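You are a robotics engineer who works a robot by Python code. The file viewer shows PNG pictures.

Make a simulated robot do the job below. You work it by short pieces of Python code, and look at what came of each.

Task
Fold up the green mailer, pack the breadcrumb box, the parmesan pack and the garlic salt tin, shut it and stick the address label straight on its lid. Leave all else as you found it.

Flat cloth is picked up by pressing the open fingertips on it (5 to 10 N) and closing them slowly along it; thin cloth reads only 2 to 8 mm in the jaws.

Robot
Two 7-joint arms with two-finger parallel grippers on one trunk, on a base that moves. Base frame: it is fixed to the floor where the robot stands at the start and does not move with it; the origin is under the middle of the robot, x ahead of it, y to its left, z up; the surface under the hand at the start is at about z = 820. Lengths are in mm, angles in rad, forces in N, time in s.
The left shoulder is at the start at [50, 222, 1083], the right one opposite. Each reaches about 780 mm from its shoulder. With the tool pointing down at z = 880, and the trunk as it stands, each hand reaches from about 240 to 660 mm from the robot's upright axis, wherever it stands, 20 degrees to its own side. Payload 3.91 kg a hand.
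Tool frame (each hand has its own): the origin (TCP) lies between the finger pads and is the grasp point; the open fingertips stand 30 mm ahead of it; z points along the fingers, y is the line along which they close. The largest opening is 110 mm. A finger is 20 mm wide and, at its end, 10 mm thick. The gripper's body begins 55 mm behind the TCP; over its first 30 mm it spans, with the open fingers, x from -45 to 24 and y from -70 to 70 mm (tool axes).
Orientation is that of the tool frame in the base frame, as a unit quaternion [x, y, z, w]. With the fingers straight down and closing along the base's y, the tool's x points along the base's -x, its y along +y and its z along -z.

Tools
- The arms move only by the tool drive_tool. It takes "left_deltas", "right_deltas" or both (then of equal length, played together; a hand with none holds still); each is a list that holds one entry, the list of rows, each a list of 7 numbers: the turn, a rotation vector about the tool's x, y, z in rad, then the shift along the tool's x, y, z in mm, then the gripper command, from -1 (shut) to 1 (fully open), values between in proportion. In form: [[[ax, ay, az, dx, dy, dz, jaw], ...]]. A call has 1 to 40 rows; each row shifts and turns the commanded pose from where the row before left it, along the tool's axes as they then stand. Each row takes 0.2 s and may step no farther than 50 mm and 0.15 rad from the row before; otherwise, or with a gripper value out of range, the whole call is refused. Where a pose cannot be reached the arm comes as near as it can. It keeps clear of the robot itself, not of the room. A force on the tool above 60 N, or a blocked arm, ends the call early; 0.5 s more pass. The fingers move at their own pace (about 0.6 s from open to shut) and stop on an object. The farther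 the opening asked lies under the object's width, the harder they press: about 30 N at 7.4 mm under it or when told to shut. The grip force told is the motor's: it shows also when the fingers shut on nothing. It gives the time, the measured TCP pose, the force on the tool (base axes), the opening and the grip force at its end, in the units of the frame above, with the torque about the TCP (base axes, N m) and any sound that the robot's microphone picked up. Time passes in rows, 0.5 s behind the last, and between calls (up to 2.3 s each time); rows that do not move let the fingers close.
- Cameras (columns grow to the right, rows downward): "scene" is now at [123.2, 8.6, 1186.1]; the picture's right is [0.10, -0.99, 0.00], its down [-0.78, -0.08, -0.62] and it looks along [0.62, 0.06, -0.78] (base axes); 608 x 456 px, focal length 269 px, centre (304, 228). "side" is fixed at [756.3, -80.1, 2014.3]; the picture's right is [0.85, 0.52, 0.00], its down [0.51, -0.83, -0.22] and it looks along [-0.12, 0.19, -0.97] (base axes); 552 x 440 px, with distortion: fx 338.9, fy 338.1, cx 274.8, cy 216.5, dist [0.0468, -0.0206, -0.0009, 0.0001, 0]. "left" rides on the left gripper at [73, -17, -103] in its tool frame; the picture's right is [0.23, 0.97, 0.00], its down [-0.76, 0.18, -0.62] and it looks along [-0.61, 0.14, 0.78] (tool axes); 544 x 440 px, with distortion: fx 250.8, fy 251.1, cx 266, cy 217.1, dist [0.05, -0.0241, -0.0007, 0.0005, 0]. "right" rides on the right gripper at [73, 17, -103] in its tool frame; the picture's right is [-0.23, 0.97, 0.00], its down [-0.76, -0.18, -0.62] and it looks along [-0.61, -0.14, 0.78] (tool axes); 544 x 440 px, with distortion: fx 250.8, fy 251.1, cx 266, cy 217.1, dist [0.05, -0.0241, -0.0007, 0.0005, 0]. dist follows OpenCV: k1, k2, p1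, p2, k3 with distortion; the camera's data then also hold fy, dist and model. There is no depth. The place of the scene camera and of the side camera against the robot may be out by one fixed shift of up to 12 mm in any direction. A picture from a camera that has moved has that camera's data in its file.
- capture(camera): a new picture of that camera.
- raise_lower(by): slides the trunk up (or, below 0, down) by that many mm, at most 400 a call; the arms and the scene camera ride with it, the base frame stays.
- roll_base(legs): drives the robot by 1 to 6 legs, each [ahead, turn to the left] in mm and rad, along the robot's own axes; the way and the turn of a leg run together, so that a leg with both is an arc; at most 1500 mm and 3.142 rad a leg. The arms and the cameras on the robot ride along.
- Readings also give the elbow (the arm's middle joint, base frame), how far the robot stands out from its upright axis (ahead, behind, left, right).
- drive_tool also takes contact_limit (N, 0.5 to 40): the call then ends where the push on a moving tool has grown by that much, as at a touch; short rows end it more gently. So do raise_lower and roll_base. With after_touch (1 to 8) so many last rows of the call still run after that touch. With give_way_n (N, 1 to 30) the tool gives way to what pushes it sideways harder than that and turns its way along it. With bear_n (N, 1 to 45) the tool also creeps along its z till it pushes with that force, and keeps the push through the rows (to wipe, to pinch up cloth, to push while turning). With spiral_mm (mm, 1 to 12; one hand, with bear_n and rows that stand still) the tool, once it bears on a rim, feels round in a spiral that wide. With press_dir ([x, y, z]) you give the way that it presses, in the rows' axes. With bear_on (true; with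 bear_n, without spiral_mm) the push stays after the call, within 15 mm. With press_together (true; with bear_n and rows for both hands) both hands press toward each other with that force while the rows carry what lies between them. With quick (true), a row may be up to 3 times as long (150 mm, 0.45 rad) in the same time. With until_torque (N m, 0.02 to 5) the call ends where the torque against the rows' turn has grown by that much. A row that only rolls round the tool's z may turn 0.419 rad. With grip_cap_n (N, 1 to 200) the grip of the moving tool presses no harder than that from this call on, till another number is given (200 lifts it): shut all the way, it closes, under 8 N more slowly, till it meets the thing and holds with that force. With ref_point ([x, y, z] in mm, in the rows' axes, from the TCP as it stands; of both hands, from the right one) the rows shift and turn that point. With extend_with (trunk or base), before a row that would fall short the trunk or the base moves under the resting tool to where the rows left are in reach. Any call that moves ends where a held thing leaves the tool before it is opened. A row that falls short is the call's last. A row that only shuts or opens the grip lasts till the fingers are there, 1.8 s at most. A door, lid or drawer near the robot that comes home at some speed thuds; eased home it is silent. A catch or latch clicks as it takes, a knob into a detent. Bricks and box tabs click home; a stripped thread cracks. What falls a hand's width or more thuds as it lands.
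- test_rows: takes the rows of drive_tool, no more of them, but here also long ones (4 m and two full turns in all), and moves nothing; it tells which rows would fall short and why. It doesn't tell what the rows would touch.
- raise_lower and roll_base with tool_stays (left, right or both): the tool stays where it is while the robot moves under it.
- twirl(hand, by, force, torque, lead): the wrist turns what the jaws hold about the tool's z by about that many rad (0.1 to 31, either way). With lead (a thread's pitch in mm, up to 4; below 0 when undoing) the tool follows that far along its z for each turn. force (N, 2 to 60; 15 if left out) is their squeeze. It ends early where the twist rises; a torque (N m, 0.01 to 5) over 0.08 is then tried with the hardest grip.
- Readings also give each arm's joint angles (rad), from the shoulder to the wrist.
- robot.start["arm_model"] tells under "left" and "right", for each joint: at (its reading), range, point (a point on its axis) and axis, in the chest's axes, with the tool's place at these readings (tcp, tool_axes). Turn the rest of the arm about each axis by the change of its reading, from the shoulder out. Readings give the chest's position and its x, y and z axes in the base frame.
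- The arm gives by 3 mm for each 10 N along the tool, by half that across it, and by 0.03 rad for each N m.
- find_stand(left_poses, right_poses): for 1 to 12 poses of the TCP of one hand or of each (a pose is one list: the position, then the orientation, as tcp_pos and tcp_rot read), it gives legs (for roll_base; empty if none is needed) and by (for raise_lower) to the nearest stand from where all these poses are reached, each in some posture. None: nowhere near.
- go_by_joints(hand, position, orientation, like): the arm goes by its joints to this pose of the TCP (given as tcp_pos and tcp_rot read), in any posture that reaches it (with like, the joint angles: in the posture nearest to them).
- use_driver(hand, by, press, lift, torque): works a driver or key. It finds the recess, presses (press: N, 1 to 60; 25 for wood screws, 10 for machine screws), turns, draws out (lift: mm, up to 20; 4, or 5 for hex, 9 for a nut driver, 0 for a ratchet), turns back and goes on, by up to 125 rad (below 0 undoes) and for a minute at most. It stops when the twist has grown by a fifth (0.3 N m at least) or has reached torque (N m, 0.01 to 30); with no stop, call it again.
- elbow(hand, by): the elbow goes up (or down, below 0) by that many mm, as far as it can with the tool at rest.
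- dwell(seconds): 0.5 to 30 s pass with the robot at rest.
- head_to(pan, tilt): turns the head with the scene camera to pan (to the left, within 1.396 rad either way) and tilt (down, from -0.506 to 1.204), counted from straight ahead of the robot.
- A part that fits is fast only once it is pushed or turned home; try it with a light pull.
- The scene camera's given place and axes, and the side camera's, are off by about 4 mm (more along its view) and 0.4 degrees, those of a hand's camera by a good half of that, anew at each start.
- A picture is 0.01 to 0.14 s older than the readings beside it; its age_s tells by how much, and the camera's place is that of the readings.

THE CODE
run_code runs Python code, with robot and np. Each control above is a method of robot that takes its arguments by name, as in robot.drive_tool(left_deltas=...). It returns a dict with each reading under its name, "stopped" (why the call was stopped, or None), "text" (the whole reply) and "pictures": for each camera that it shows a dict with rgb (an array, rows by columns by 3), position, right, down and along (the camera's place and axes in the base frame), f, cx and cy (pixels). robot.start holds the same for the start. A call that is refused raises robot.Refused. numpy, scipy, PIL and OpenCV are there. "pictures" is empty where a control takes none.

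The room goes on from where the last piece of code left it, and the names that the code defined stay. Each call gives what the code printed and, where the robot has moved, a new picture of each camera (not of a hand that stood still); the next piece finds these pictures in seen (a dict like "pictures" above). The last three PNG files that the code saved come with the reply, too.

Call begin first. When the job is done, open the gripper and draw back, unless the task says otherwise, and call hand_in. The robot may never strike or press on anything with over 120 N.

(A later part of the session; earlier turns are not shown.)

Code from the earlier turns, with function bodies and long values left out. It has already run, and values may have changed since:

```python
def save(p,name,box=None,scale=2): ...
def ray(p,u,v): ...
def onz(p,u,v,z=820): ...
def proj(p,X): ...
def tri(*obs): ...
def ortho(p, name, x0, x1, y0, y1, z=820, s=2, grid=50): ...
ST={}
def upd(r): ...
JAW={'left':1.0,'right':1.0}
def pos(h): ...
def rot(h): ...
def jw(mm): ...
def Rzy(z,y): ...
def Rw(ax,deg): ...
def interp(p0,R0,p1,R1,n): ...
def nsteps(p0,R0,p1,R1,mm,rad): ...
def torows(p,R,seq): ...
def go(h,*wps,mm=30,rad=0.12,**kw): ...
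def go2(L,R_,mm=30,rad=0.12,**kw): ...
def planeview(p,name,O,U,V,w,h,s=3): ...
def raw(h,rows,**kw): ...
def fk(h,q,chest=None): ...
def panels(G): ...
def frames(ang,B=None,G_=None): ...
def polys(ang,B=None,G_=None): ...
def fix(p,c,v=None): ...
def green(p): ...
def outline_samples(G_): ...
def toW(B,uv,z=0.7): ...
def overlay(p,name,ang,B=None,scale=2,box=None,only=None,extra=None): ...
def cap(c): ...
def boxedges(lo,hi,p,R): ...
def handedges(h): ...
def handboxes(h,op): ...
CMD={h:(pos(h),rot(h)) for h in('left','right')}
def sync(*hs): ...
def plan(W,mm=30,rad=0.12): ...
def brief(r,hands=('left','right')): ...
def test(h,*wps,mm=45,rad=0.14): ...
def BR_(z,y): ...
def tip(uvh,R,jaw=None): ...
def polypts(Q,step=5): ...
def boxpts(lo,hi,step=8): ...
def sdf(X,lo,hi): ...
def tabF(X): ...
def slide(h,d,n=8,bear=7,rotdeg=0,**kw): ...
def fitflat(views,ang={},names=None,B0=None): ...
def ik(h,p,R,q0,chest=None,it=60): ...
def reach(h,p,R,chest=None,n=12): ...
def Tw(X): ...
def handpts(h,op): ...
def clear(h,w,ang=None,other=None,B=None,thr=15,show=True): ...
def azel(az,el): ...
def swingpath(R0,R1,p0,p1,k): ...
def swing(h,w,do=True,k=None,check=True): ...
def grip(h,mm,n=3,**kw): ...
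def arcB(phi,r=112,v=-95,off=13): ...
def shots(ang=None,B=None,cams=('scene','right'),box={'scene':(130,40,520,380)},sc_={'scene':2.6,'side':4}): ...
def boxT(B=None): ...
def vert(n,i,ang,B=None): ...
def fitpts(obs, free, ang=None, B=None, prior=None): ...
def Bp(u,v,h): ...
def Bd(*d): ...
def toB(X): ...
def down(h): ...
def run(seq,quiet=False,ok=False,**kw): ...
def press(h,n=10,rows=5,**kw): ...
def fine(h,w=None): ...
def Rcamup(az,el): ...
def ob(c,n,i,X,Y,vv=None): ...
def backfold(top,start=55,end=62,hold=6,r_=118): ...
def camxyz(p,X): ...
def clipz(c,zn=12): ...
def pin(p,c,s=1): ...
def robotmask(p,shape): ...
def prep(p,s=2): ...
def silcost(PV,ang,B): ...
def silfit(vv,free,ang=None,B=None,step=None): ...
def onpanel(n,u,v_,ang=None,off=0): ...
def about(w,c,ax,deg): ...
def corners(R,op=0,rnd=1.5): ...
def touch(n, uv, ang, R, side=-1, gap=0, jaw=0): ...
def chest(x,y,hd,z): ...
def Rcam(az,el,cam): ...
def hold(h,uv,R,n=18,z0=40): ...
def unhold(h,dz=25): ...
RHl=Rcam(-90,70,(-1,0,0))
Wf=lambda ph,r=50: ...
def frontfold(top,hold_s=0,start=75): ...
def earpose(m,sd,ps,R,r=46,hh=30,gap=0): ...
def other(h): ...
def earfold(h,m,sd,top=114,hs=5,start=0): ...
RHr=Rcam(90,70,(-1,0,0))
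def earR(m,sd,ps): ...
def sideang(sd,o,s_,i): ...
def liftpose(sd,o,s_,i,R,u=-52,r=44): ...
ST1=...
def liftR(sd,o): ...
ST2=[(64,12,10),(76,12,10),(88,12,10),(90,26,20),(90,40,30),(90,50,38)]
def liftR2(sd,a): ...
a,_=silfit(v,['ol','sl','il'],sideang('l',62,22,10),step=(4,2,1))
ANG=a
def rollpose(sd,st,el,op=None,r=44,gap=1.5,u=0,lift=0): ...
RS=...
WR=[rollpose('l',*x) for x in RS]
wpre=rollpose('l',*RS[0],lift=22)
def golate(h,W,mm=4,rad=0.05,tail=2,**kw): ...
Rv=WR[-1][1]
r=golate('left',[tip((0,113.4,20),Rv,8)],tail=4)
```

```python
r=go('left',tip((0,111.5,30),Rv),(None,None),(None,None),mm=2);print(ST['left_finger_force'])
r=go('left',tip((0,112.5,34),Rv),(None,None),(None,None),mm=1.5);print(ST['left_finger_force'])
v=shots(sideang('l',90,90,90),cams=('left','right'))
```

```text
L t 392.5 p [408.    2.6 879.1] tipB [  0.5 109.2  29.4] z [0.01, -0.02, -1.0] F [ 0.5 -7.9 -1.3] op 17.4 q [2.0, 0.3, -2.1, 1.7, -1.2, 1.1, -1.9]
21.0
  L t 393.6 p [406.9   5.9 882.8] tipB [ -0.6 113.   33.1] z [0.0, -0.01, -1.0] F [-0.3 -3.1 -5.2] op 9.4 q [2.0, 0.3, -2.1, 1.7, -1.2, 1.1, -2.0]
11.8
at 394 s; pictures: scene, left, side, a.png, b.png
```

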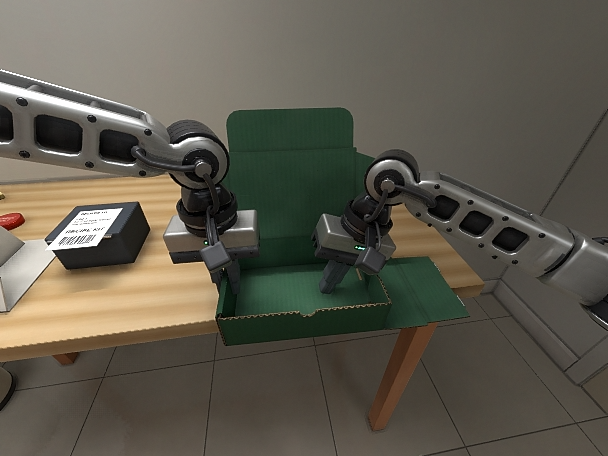

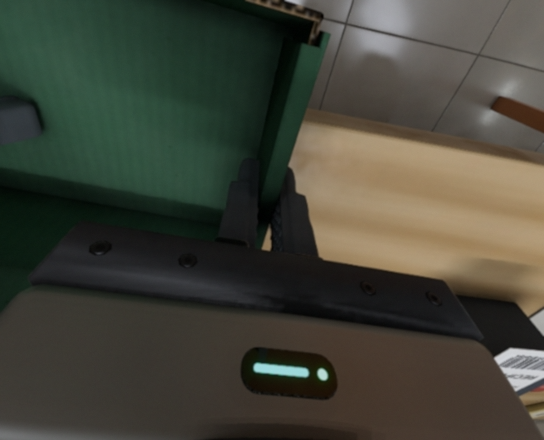

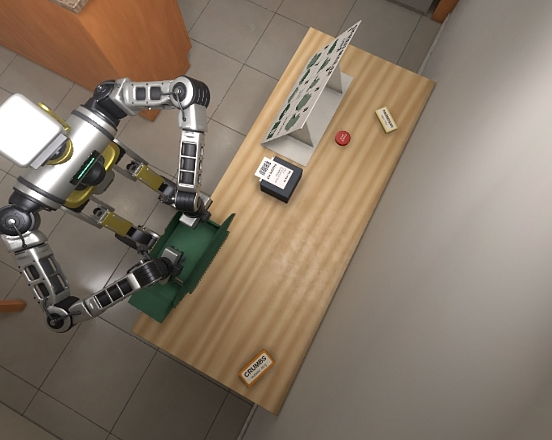

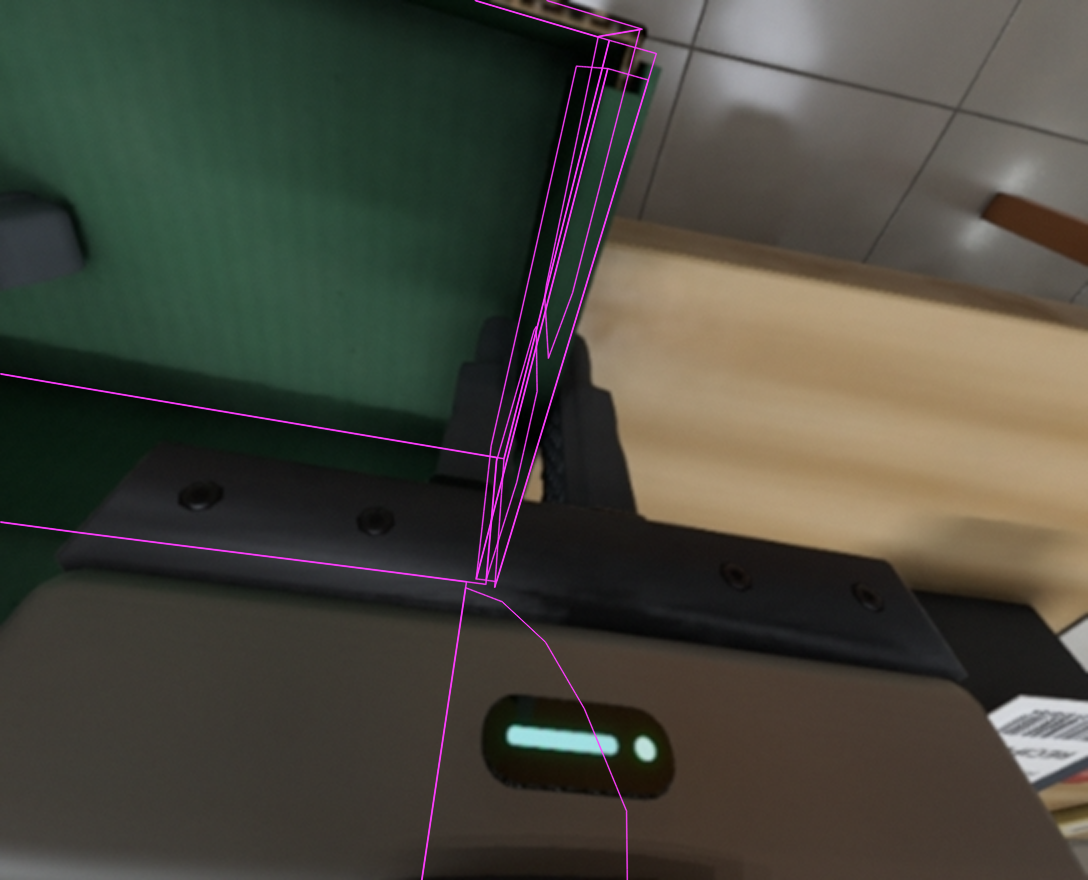

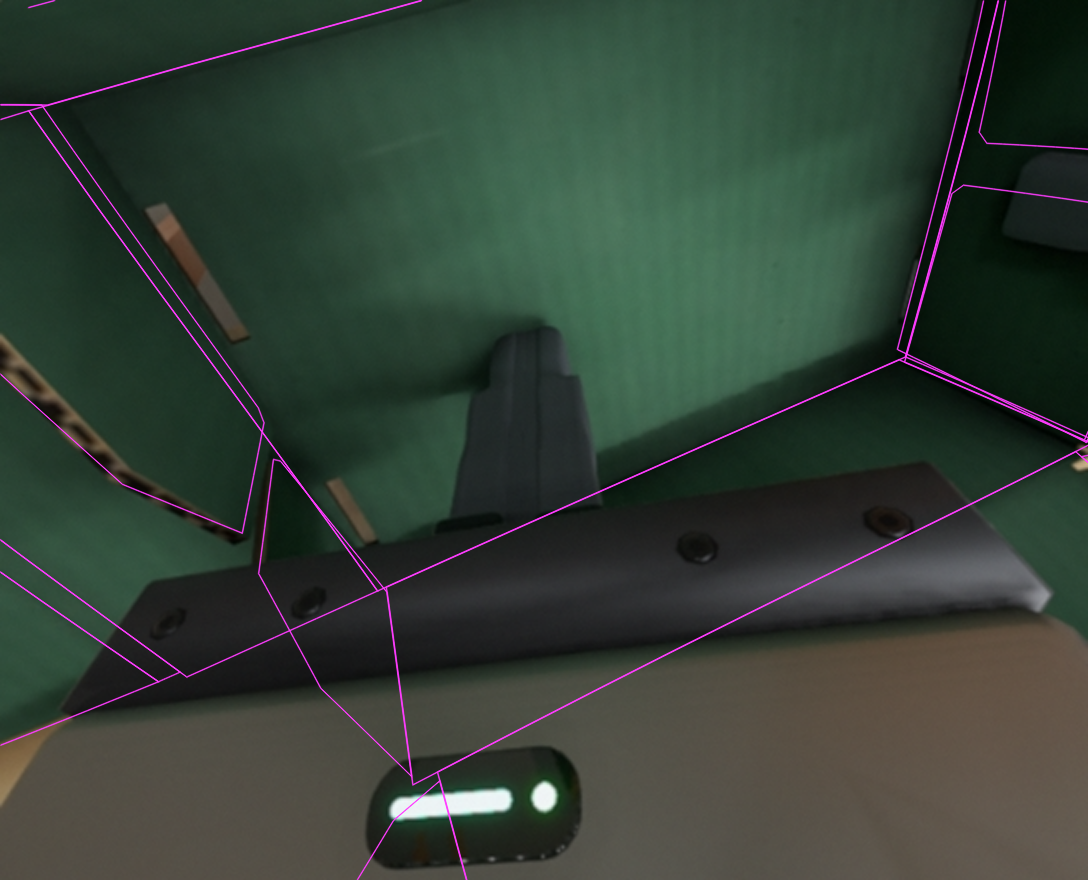

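```python
r=go('left',tip((0,113.3,33),Rv,0),(None,None),(None,None),(None,None));print(ST['left_finger_force']);print([k for k in r.keys()])
r=go('left',tip((0,113.3,28),Rv,0),(None,None),(None,None),mm=1.5);print(ST['left_finger_force'])
print(r['text'])
p=cap('right');im=np.clip(np.asarray(p['rgb']).astype(float)*3,0,255);save({'rgb':im},'a.png',(400,0,544,240),4)
```

```text
L t 394.5 p [406.9   6.  882.8] tipB [ -0.6 113.4  33.1] z [0.0, 0.0, -1.0] F [ 0.3 -3.7 -2.7] op 8.5 q [2.0, 0.3, -2.1, 1.7, -1.2, 1.1, -1.9]
29.0
['stopped', 'text', 't', 'left_tcp_pos', 'left_tcp_rot', 'left_wrist_force', 'left_mean force', 'left_wrist_torque', 'left_opening', 'left_finger_force', 'left_joint angles', 'left_elbow', 'right_tcp_pos', 'right_tcp_rot', 'right_wrist_force', 'right_mean force', 'right_still pressing with', 'right_wrist_torque', 'right_opening', 'right_finger_force', 'right_joint angles', 'right_elbow', "left joints allow a turn about the tool's z of", 'trunk travel left (down, up)', 'robot x, y, heading', 'stands out', 'chest position', 'chest axes', 'head pan, tilt', 'pictures', 'bad']
  L t 395.8 p [406.9   6.  882.8] tipB [ -0.6 113.4  33.1] z [0.0, 0.0, -1.0] F [-0.9 -2.7  7.5] op 8.5 q [2.0, 0.3, -2.1, 1.7, -1.2, 1.1, -2.0]
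   off target left [-0.7  0.   5.1] deg 0.2
29.2
t: 395.8
left_tcp_pos: [406.9, 6.0, 882.8]
left_tcp_rot: [-0.008, 1.0, 0.0, 0.001]
left_wrist_force: [-0.9, -2.7, 7.5]
left_mean force: [-0.83, -2.67, 7.71]
left_wrist_torque: [-0.04, 0.23, 0.0]
left_opening: 8.5
left_finger_force: 29.2
left_joint angles: [2.047, 0.339, -2.131, 1.738, -1.157, 1.148, -1.95]
left_elbow: [289.5, 241.6, 1179.7]
right_tcp_pos: [418.7, -157.0, 852.6]
right_tcp_rot: [-0.011, 0.984, 0.178, 0.004]
right_wrist_force: [0.3, 1.3, 20.1]
right_mean force: [0.48, 1.41, 20.28]
right_still pressing with: 20
right_wrist_torque: [0.09, -0.02, -0.01]
right_opening: 0.0
right_finger_force: 22.4
right_joint angles: [1.098, 0.658, -1.061, 1.813, -1.709, 1.538, -2.119]
right_elbow: [257.8, -454.2, 960.5]
left joints allow a turn about the tool's z of: [1.047, -5.236]
trunk travel left (down, up): [-303.0, 180.0]
robot x, y, heading: [-17.6, -61.6, 0.002]
stands out: [482.0, 293.0, 372.0, 461.0]
chest position: [-19.6, -63.2, 1061.7]
chest axes: [[1.0, 0.0064, 0.002], [-0.0064, 1.0, -0.0001], [-0.002, 0.0001, 1.0]]
head pan, tilt: [-0.101, 0.649]
at 396 s; pictures: scene, side, a.png
```

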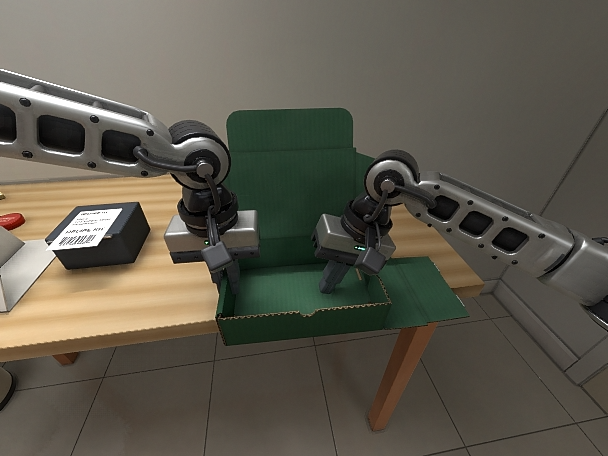

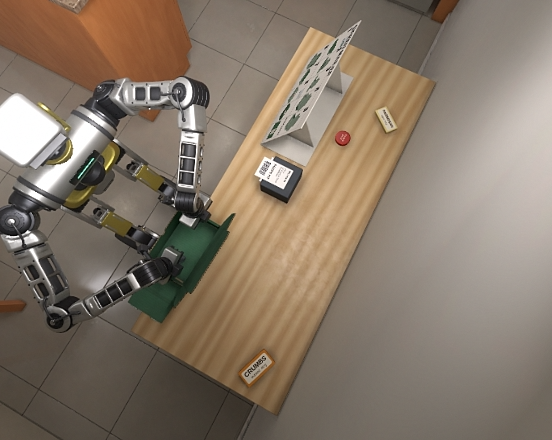

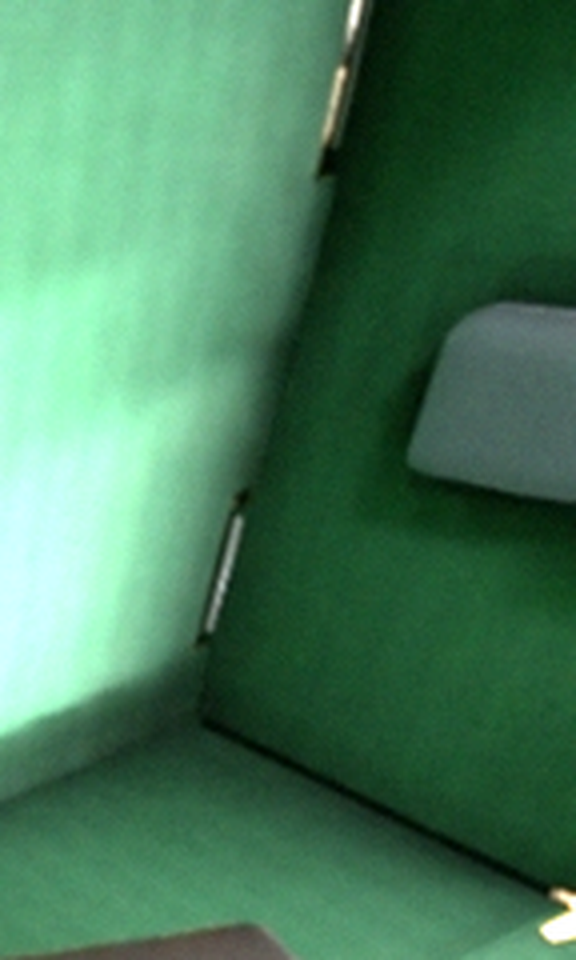

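```python
print([ (k,ST[k]) for k in ST if not any(s in k for s in('tcp','wrist','opening','finger','joint','elbow','chest','mean'))])
_upd=upd
def upd(r):
    for l in r['text'].split('\n'):
        if any(s in l.lower() for s in('sound','click','heard','thud','microph')): print('  ** ',l)
    return _upd(r)
r=go('left',tip((0,113.3,32),Rv,0),(None,None))
r=go('left',(None,None,16),(None,None),(None,None),(None,None));print(ST['left_finger_force'])
r=go('left',(None,None,30),(None,None),(None,None),(None,None));print(ST['left_finger_force'])
p=cap('right');im=np.clip(np.asarray(p['rgb']).astype(float)*3,0,255);save({'rgb':im},'a.png',(400,0,544,240),4)
```

```text
[('stopped', None), ('t', 395.8), ('trunk travel left (down, up)', [-303.0, 180.0]), ('robot x, y, heading', [-17.6, -61.6, 0.002]), ('stands out', [482.0, 293.0, 372.0, 461.0]), ('head pan, tilt', [-0.101, 0.649]), ('arm_model', {'left': {'at': [1.90101, 0.89378, -1.24093, 1.96489, -1.11631, 2.00992, -1.93051], 'range': [[-1.15192, 2.96706], [-0.40143, 2.56563], [-2.56563, 2.56563], [0.03491, 2.51327], [-2.86234, 2.86234], [-2.00713, 2.00713], [-3.00197, 3.00197]], 'point': [[50.0, 157.8, 0.0], [50.0, 222.2, 0.0], [102.9, 291.8, 18.1], [238.2, 442.4, 71.3], [283.2, 374.2, 118.5], [345.8, 208.4, 201.9], [345.8, 208.4, 146.9]], 'axis': [[0.0, -1.0, 0.0], [-0.3242, 0.0, 0.946], [-0.5926, -0.7795, -0.2031], [0.5455, -0.2029, -0.8132], [-0.3197, 0.8466, -0.4256], [0.9356, 0.3531, -0.0003], [0.0001, 0.0006, 1.0]], 'slides': [False, False, False, False, False, False, False], 'tcp': [345.7, 208.3, 11.9], 'tool_axes': [[-1.0, -0.0012, 0.0001], [-0.0012, 1.0, -0.0006], [-0.0001, -0.0006, -1.0]]}, 'right': {'at': [1.95547, 0.31625, -1.29608, 1.37829, -1.25576, 2.00992, -1.95704], 'range': [[-1.15192, 2.96706], [-0.40143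, 2.56563], [-2.56563, 2.56563], [0.03491, 2.51327], [-2.86234, 2.86234], [-2.00713, 2.00713], [-3.00197, 3.00197]], 'point': [[50.0, -157.8, 0.0], [50.0, -222.2, 0.0], [128.6, -250.0, 31.8], [315.7, -296.5, 113.4], [363.7, -228.9, 158.2], [430.5, -64.7, 241.5], [430.5, -64.7, 186.5]], 'axis': [[0.0, -1.0, 0.0], [0.3752, 0.0, -0.9269], [0.8809, -0.3111, 0.3566], [-0.4394, -0.2578, 0.8605], [0.341, 0.8384, 0.4253], [-0.9263, 0.3768, -0.0001], [0.0002, 0.0001, -1.0]], 'slides': [False, False, False, False, False, False, False], 'tcp': [430.5, -64.7, 51.5], 'tool_axes': [[-1.0, 0.0001, -0.0002], [0.0001, 1.0, 0.0001], [0.0002, 0.0001, -1.0]]}}), ('right hand out of reach, approached as far as the arm can', 'row 8 (row 8: joint 4 at its end (1 is at the shoulder); short by 7.0 mm and 0.0 rad)'), ('stopped in row 22 (right hand)', "the force on the tool changed by as much as was asked; the commanded pose now lies on the row's line, as far along as the tool got"), ('left_still pressing with', 18), ('right_still pressing with', 20)]
  L t 396.3 p [406.9   6.1 882.8] tipB [ -0.6 113.5  33.1] z [0.0, 0.0, -1.0] F [ 2.5 -5.2 -1.4] op 8.5 q [2.0, 0.3, -2.1, 1.7, -1.2, 1.1, -2.0]
  L t 398.4 p [407.1   6.2 882.5] tipB [ -0.4 113.6  32.8] z [0.0, 0.0, -1.0] F [0.2 0.1 0.4] op 15.2 q [2.0, 0.3, -2.1, 1.7, -1.2, 1.1, -1.9]
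0.1
  L t 399.6 p [407.3   6.3 883.2] tipB [ -0.1 113.6  33.5] z [0.01, 0.0, -1.0] F [ 0.1  0.6 -0.5] op 29.8 q [2.0, 0.3, -2.1, 1.7, -1.2, 1.1, -1.9]
0.1
at 400 s; pictures: scene, left, side, a.png
```

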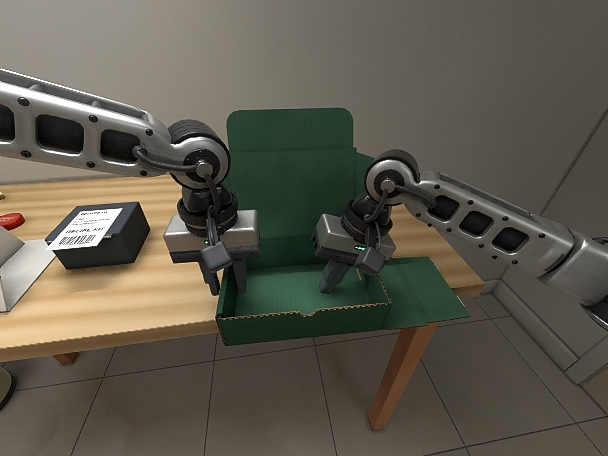

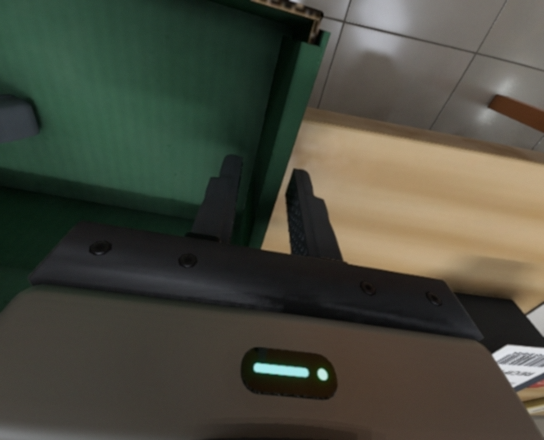

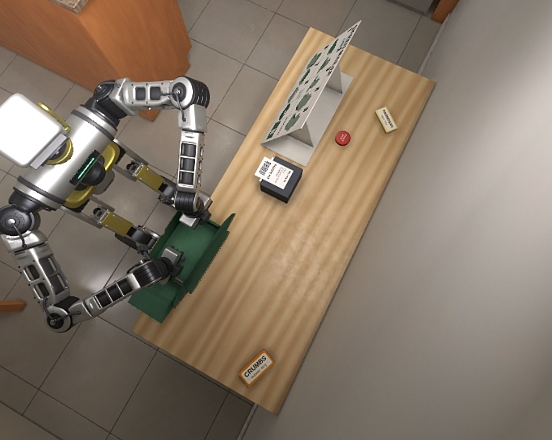

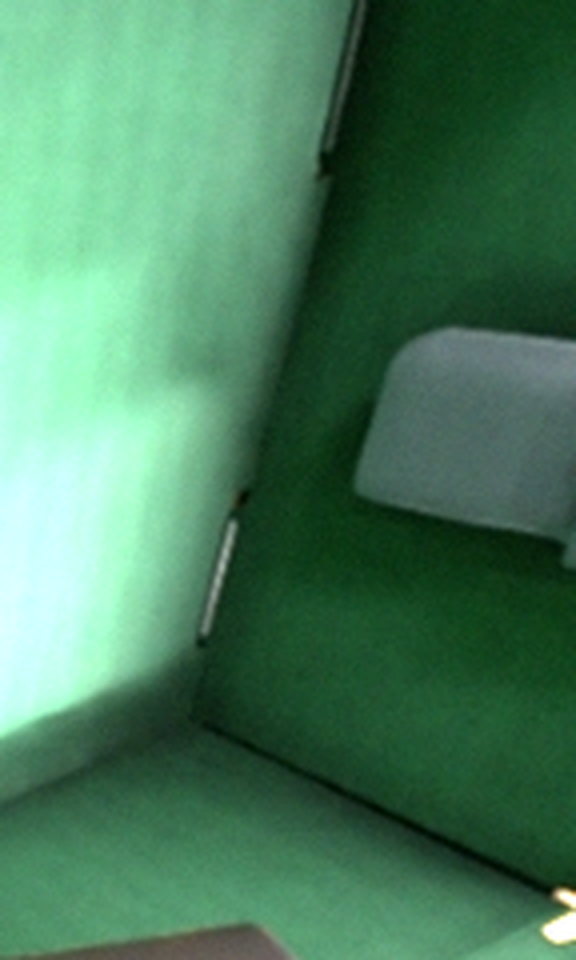

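```python
go('left',tip((0,113,85),Rv,30));go('left',tip((10,108,85),Rv,0),(None,None),(None,None),(None,None));sync('left')
go('left',tip((10,108,76),Rv,0),mm=3)
for f in(3,12,20):
    r=press('left',f,rows=6)
p=cap('right');im=np.clip(np.asarray(p['rgb']).astype(float)*3,0,255);save({'rgb':im},'a.png',(400,0,544,240),4)
unhold('left')
p=cap('right');im=np.clip(np.asarray(p['rgb']).astype(float)*3,0,255);save({'rgb':im},'b.png',(400,0,544,240),4)
```

```text
L t 400.4 p [408.1   8.  935.9] tipB [  0.7 115.3  86.2] z [0.0, 0.0, -1.0] F [-0.2 -0.1 -0.3] op 29.8 q [2.1, 0.4, -2.1, 1.7, -1.1, 1.3, -2.0]
   off target left [0.5 2.3 1.2] deg 0.3
  L t 401.2 p [418.3   2.  935.3] tipB [ 10.9 109.2  85.6] z [0.01, 0.0, -1.0] F [-0.4  0.6 -0.4] op 0.1 q [2.1, 0.3, -2.0, 1.7, -1.1, 1.3, -2.0]
  L t 402.3 p [417.7   1.6 926.5] tipB [ 10.  108.8  76.8] z [-0.0, 0.0, -1.0] F [ 0.4 -0.2 -0.7] op 0.1 q [2.1, 0.3, -2.1, 1.7, -1.1, 1.3, -2.0]
  L t 403.7 p [418.9   1.4 923.3] tipB [ 11.2 108.6  73.6] z [-0.0, 0.0, -1.0] F [-0.2  0.   3. ] op 0.1 q [2.1, 0.3, -2.1, 1.7, -1.1, 1.3, -2.0]
   off target left [ 1.2  0.6 -2.4] deg 0.3
  L t 405.1 p [418.9   1.4 923.1] tipB [ 11.2 108.6  73.4] z [-0.0, 0.0, -1.0] F [-1.8  1.8 11.2] op 0.1 q [2.1, 0.3, -2.1, 1.7, -1.1, 1.3, -2.0]
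  L t 406.6 p [417.2   0.9 921.1] tipB [  9.6 108.1  71.4] z [0.0, 0.0, -1.0] F [-2.8  2.8 20.7] op 0.1 q [2.1, 0.3, -2.1, 1.7, -1.1, 1.3, -2.0]
   off target left [-1.7 -0.5 -2. ] deg 0.1
   off target left [  0.1   0.2 -10.7] deg 0.6
at 407 s; pictures: scene, left, side, a.png, b.png
```

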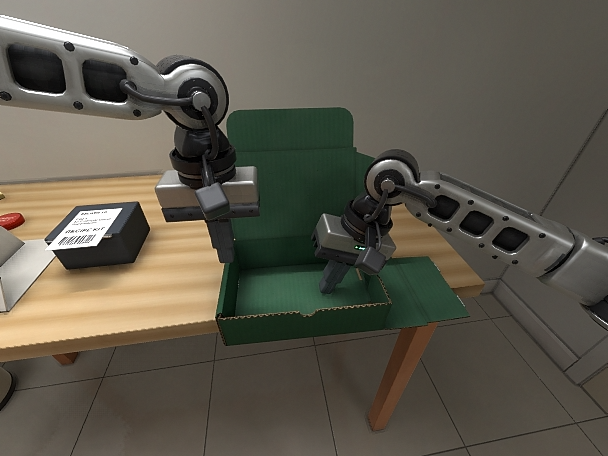

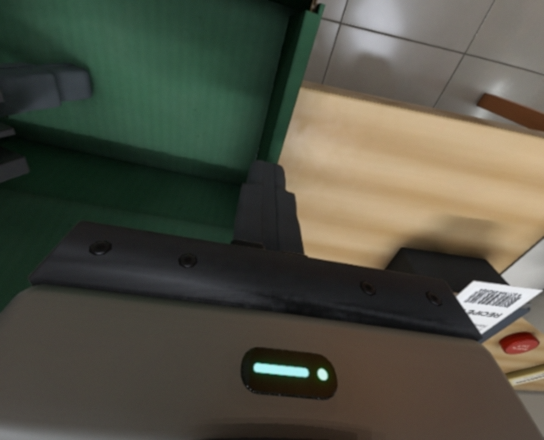

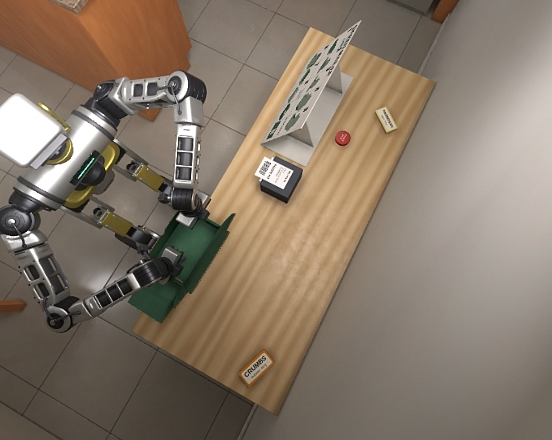

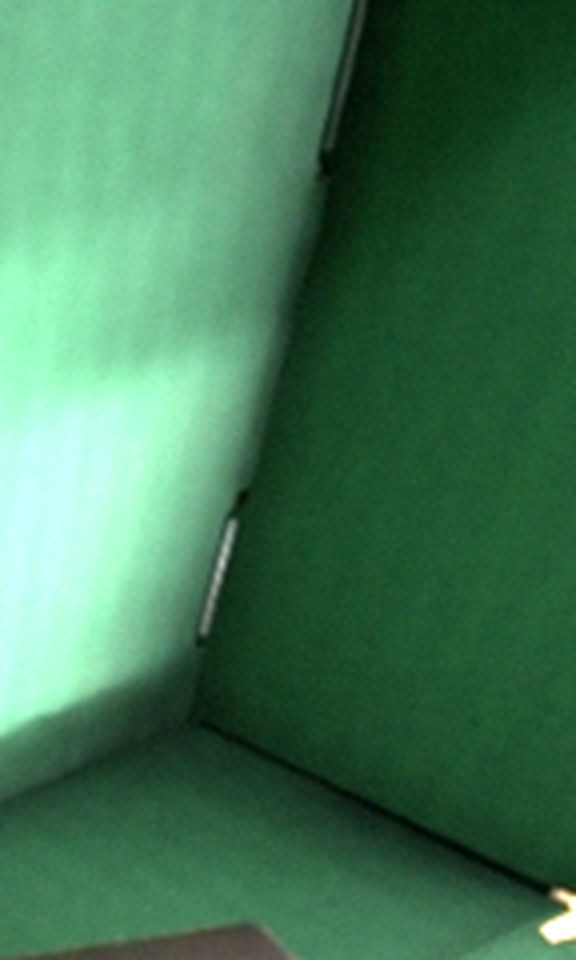

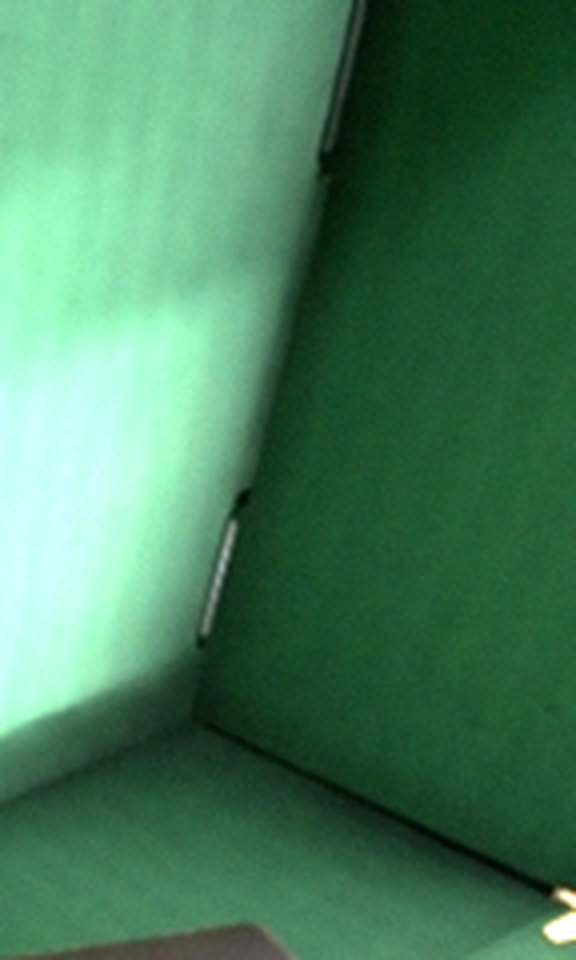

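```python
ANG.update(ol=90,sl=90,il=90,eFl=90,eBl=90,F=89,B=90.5)
go('left',tip((0,100,130),RHl,0))
unhold('right');go('right',tip((0,-60,110),RHr,0),tip((-40,-200,140),RHr,0))
v={c:cap(c) for c in('scene','side')}
_,BOX=silfit(v,['x','y','th'],step=(4,2,1))
overlay(v['scene'],'c.png',ANG,scale=2.6,box=(130,90,520,380))
go('left',tip((6,40,100),RHl,0));hold('left',(6,40),RHl,20)
RR=Rcam(55,15,(0,0,1))
swing('right',tip((-85,-270,80),Rcam(70,25,(0,0,1)),0))
W=[tip((-105,-290,45),RR,0),tip((-100,-290,-15),RR,0)];w0=tip((-52,-236,-20),RR,0)
for w in W+[w0]: clear('right',w,thr=25)
WL=[liftpose('r',*a,liftR('r',a[0]),u=-50) for a in ST1[:6]]
WL2=[liftpose('r',*a,liftR2('r',a),u=np.interp(sum(a),[80,120],[-48,-35])) for a in ST2]
t=test('right',*W,w0,*WL,*WL2);assert 'every row' in t['text']
go('right',*W);fine('right');go('right',w0,mm=12,contact_limit=5)
v=shots(ANG,cams=('scene','right'))
```

```text
L t 408.4 p [406.6   3.  979.4] tipB [ -0.7 100.  131.5] z [0.02, -0.34, -0.94] F [ 0.   0.5 -0.8] op 0.1 q [2.1, 0.6, -1.9, 1.8, -1.0, 1.1, -2.1]
   off target right [  0.7  -1.3 -11.9] deg 0.9
  R t 411.3 p [ 371.5 -319.8  986.7] tipB [ -42.  -201.2  138.9] z [-0.01, 0.35, -0.94] F [-0.2  1.3  0.5] op 0.0 q [1.3, 1.1, -0.8, 1.9, -1.3, 1.8, -2.3]
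   off target right [-2.  -1.5 -1.2] deg 0.5
silfit {'x': 408.1, 'y': -105.7, 'th': 0.4} 8662
  L t 413.0 p [411.9 -55.4 949.1] tipB [  4.5  40.1 101.2] z [0.01, -0.34, -0.94] F [ 0.3  0.2 -0.1] op 0.1 q [2.0, 0.4, -1.9, 1.7, -1.0, 1.1, -2.0]
  L t 416.8 p [414.8 -55.5 853.2] tipB [ 7.4 40.4  5.2] z [0.01, -0.33, -0.94] F [ 0.6  0.1 19.6] op 0.1 q [1.9, 0.4, -2.0, 1.7, -1.2, 0.9, -2.0]
   off target left [ 1.3 -0.1 -2.7] deg 0.9
  R t 420.9 p [ 315.8 -401.   911.9] tipB [ -85.1 -269.    79.5] z [0.31, 0.85, -0.42] F [ 0.4 -0.9 -0.3] op 0.0 q [0.9, 1.8, -1.2, 1.9, -0.2, 1.0, -1.8]
   clr r [-105. -290.   45.] 
   clr r [-100. -290.  -15.] 
   clr r [ -52. -236.  -20.] fin/ir:4 tip/ir:5
test right 19 : every row is in reach
  R t 422.6 p [ 292.9 -417.9  810.3] tipB [-100.9 -287.5  -17. ] z [0.55, 0.8, -0.25] F [-0.5 -0.4  0.6] op 0.0 q [1.0, 1.8, -1.8, 1.9, 0.3, 0.9, -2.4]
   off target right [-1.   2.5 -2.2] deg 0.4
   off target right [-1.2  2.4 -2.1] deg 0.3
  R t 423.7 p [ 294.2 -420.4  813.6] tipB [ -99.6 -290.   -13.7] z [0.55, 0.8, -0.25] F [-0.1  0.8  0.6] op 0.0 q [1.0, 1.8, -1.8, 1.9, 0.3, 0.9, -2.4]
  R t 426.9 p [ 341.6 -365.   809.4] tipB [ -51.8 -235.   -17.9] z [0.55, 0.8, -0.25] F [ 0.4  0.9 -0.1] op 0.0 q [1.0, 1.6, -1.8, 1.9, 0.3, 0.7, -2.4]
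at 427 s; pictures: scene, right, left, side, c.png, a.png, b.png
```

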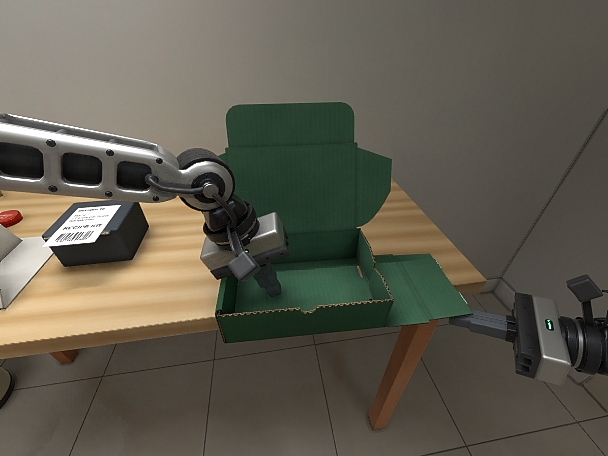

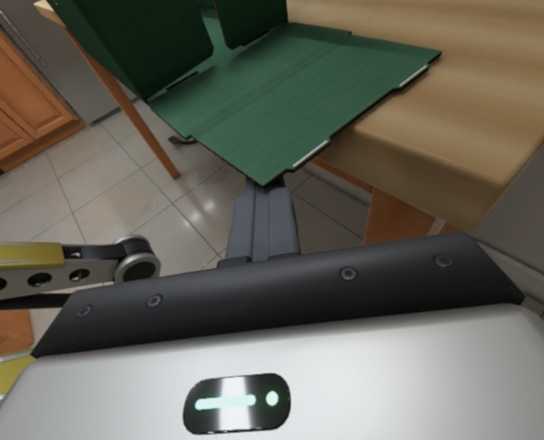

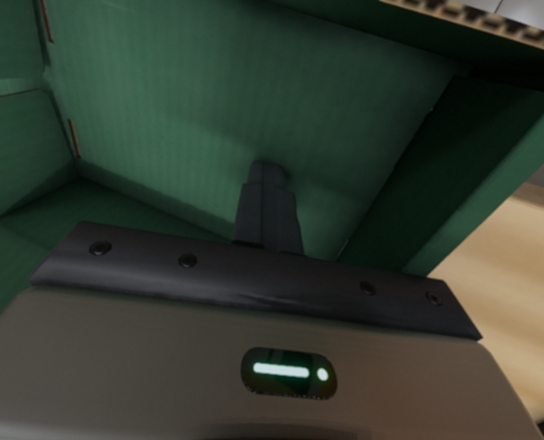

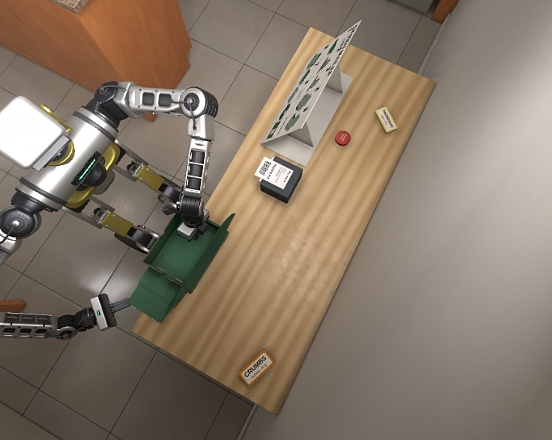

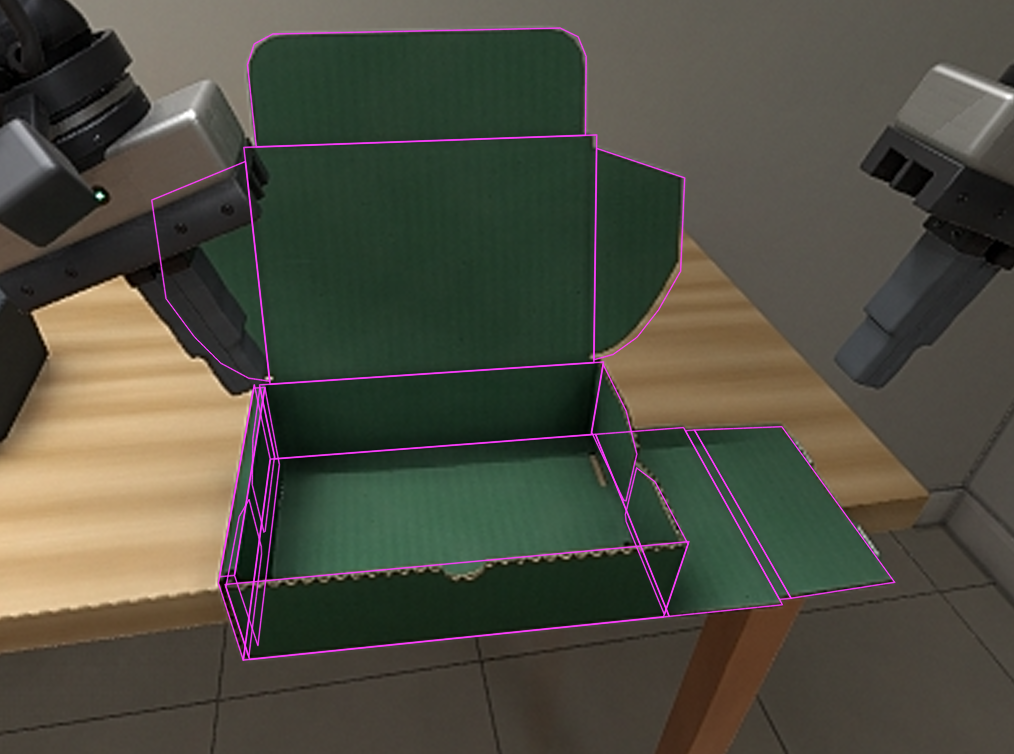

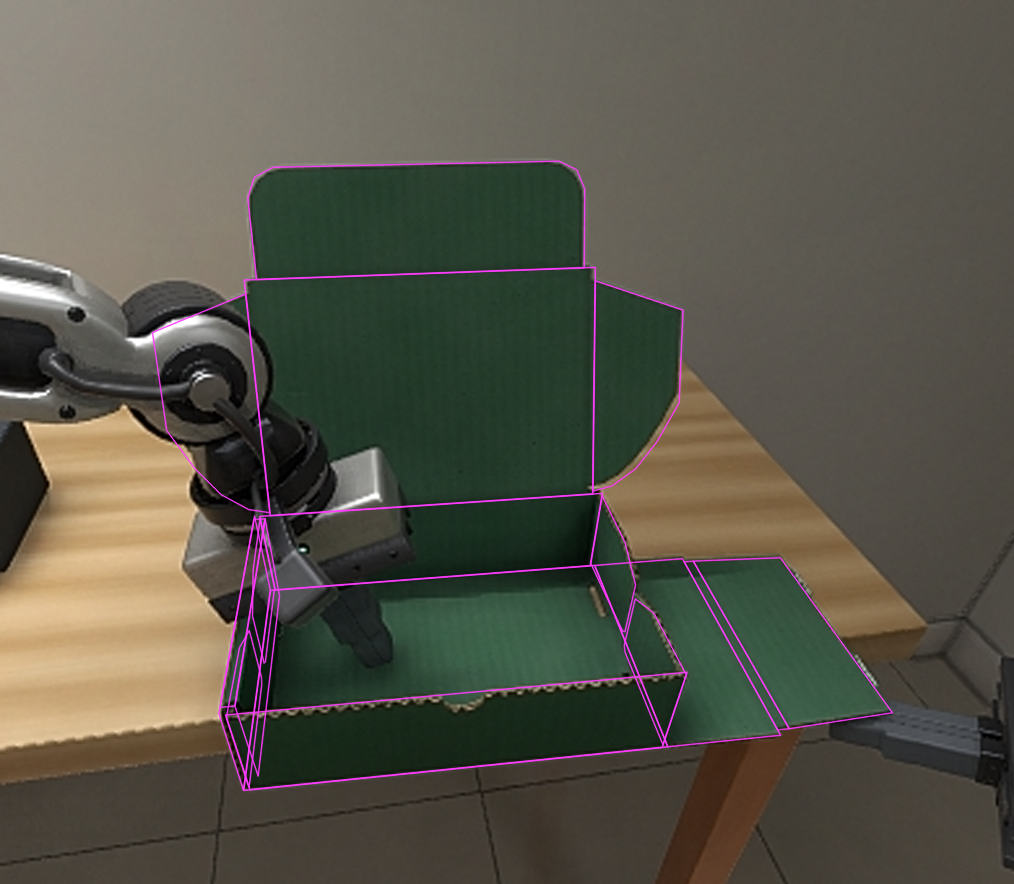

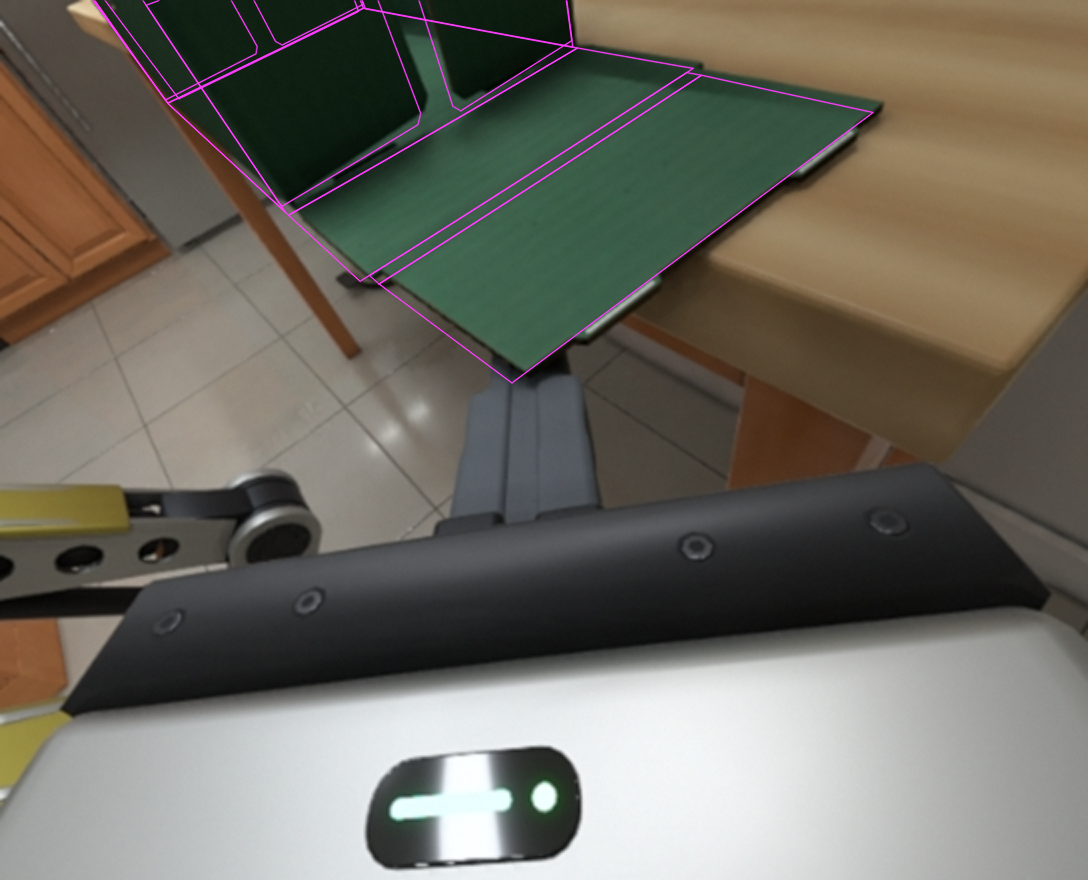

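```python
BOX['x']+=1.5
WL=[liftpose('r',*a,liftR('r',a[0]),u=-50) for a in ST1[:6]]
WL2=[liftpose('r',*a,liftR2('r',a),u=np.interp(sum(a),[80,120],[-48,-35])) for a in ST2]
t=test('right',*WL,*WL2);assert 'every row' in t['text']
r=go('right',*WL,mm=8)
r=go('right',*WL2,(None,None),(None,None),mm=7,contact_limit=15);brief(r,['left'])
overlay(cap('scene'),'c.png',sideang('r',*ST2[-1]),scale=2.6,box=(130,140,520,380))
upd(robot.dwell(seconds=5))
back=[liftpose('r',*a,Rcam(84,35,(0,0,1)),u=-35) for a in[(90,38,26),(84,28,16),(72,24,12),(60,20,8)]]
go('right',*back,(back[-1][0]+Bd(0,-25,10),None),mm=12)
v={c:cap(c) for c in('scene','side','right')}
a,_=silfit(v,['or','sr','ir'],sideang('r',69,34,17),step=(4,2,1))
v=shots(a,cams=('scene','right'))
```

```text
test right 12 : every row is in reach
  R t 431.7 p [ 353.5 -310.7  930.5] tipB [ -49.2 -176.9  102.9] z [0.27, 0.92, -0.26] F [-0.1 -0.5 -1.5] op 0.0 q [1.0, 1.6, -1.3, 2.0, -0.2, 0.8, -1.7]
  R t 437.3 p [ 373.9 -199.7  922.4] tipB [-33.7 -69.   85.8] z [0.08, 0.82, -0.56] F [-0.1 -0.2  2.3] op 0.0 q [1.3, 1.2, -1.4, 2.1, -1.0, 0.8, -0.9]
   off target right [ 1.2 -1.2  2.6] deg 0.5
  L t 437.3 p [414.8 -55.4 853.1] tipB [ 6.  40.6  5. ] z [0.01, -0.32, -0.95] F [-0.1  0.8 18.8] op 0.1 q [1.9, 0.4, -2.0, 1.7, -1.2, 0.9, -2.0]
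  R t 445.3 p [ 374.9 -317.4  957.7] tipB [ -33.7 -186.9  120.9] z [0.08, 0.82, -0.57] F [0.  0.1 0.2] op 0.0 q [1.3, 1.4, -1.3, 1.9, -0.7, 1.2, -1.2]
silfit {'or': 69.0, 'sr': 36.0, 'ir': 23.0} 10154
at 445 s; pictures: scene, right, side, c.png, a.png, b.png
```

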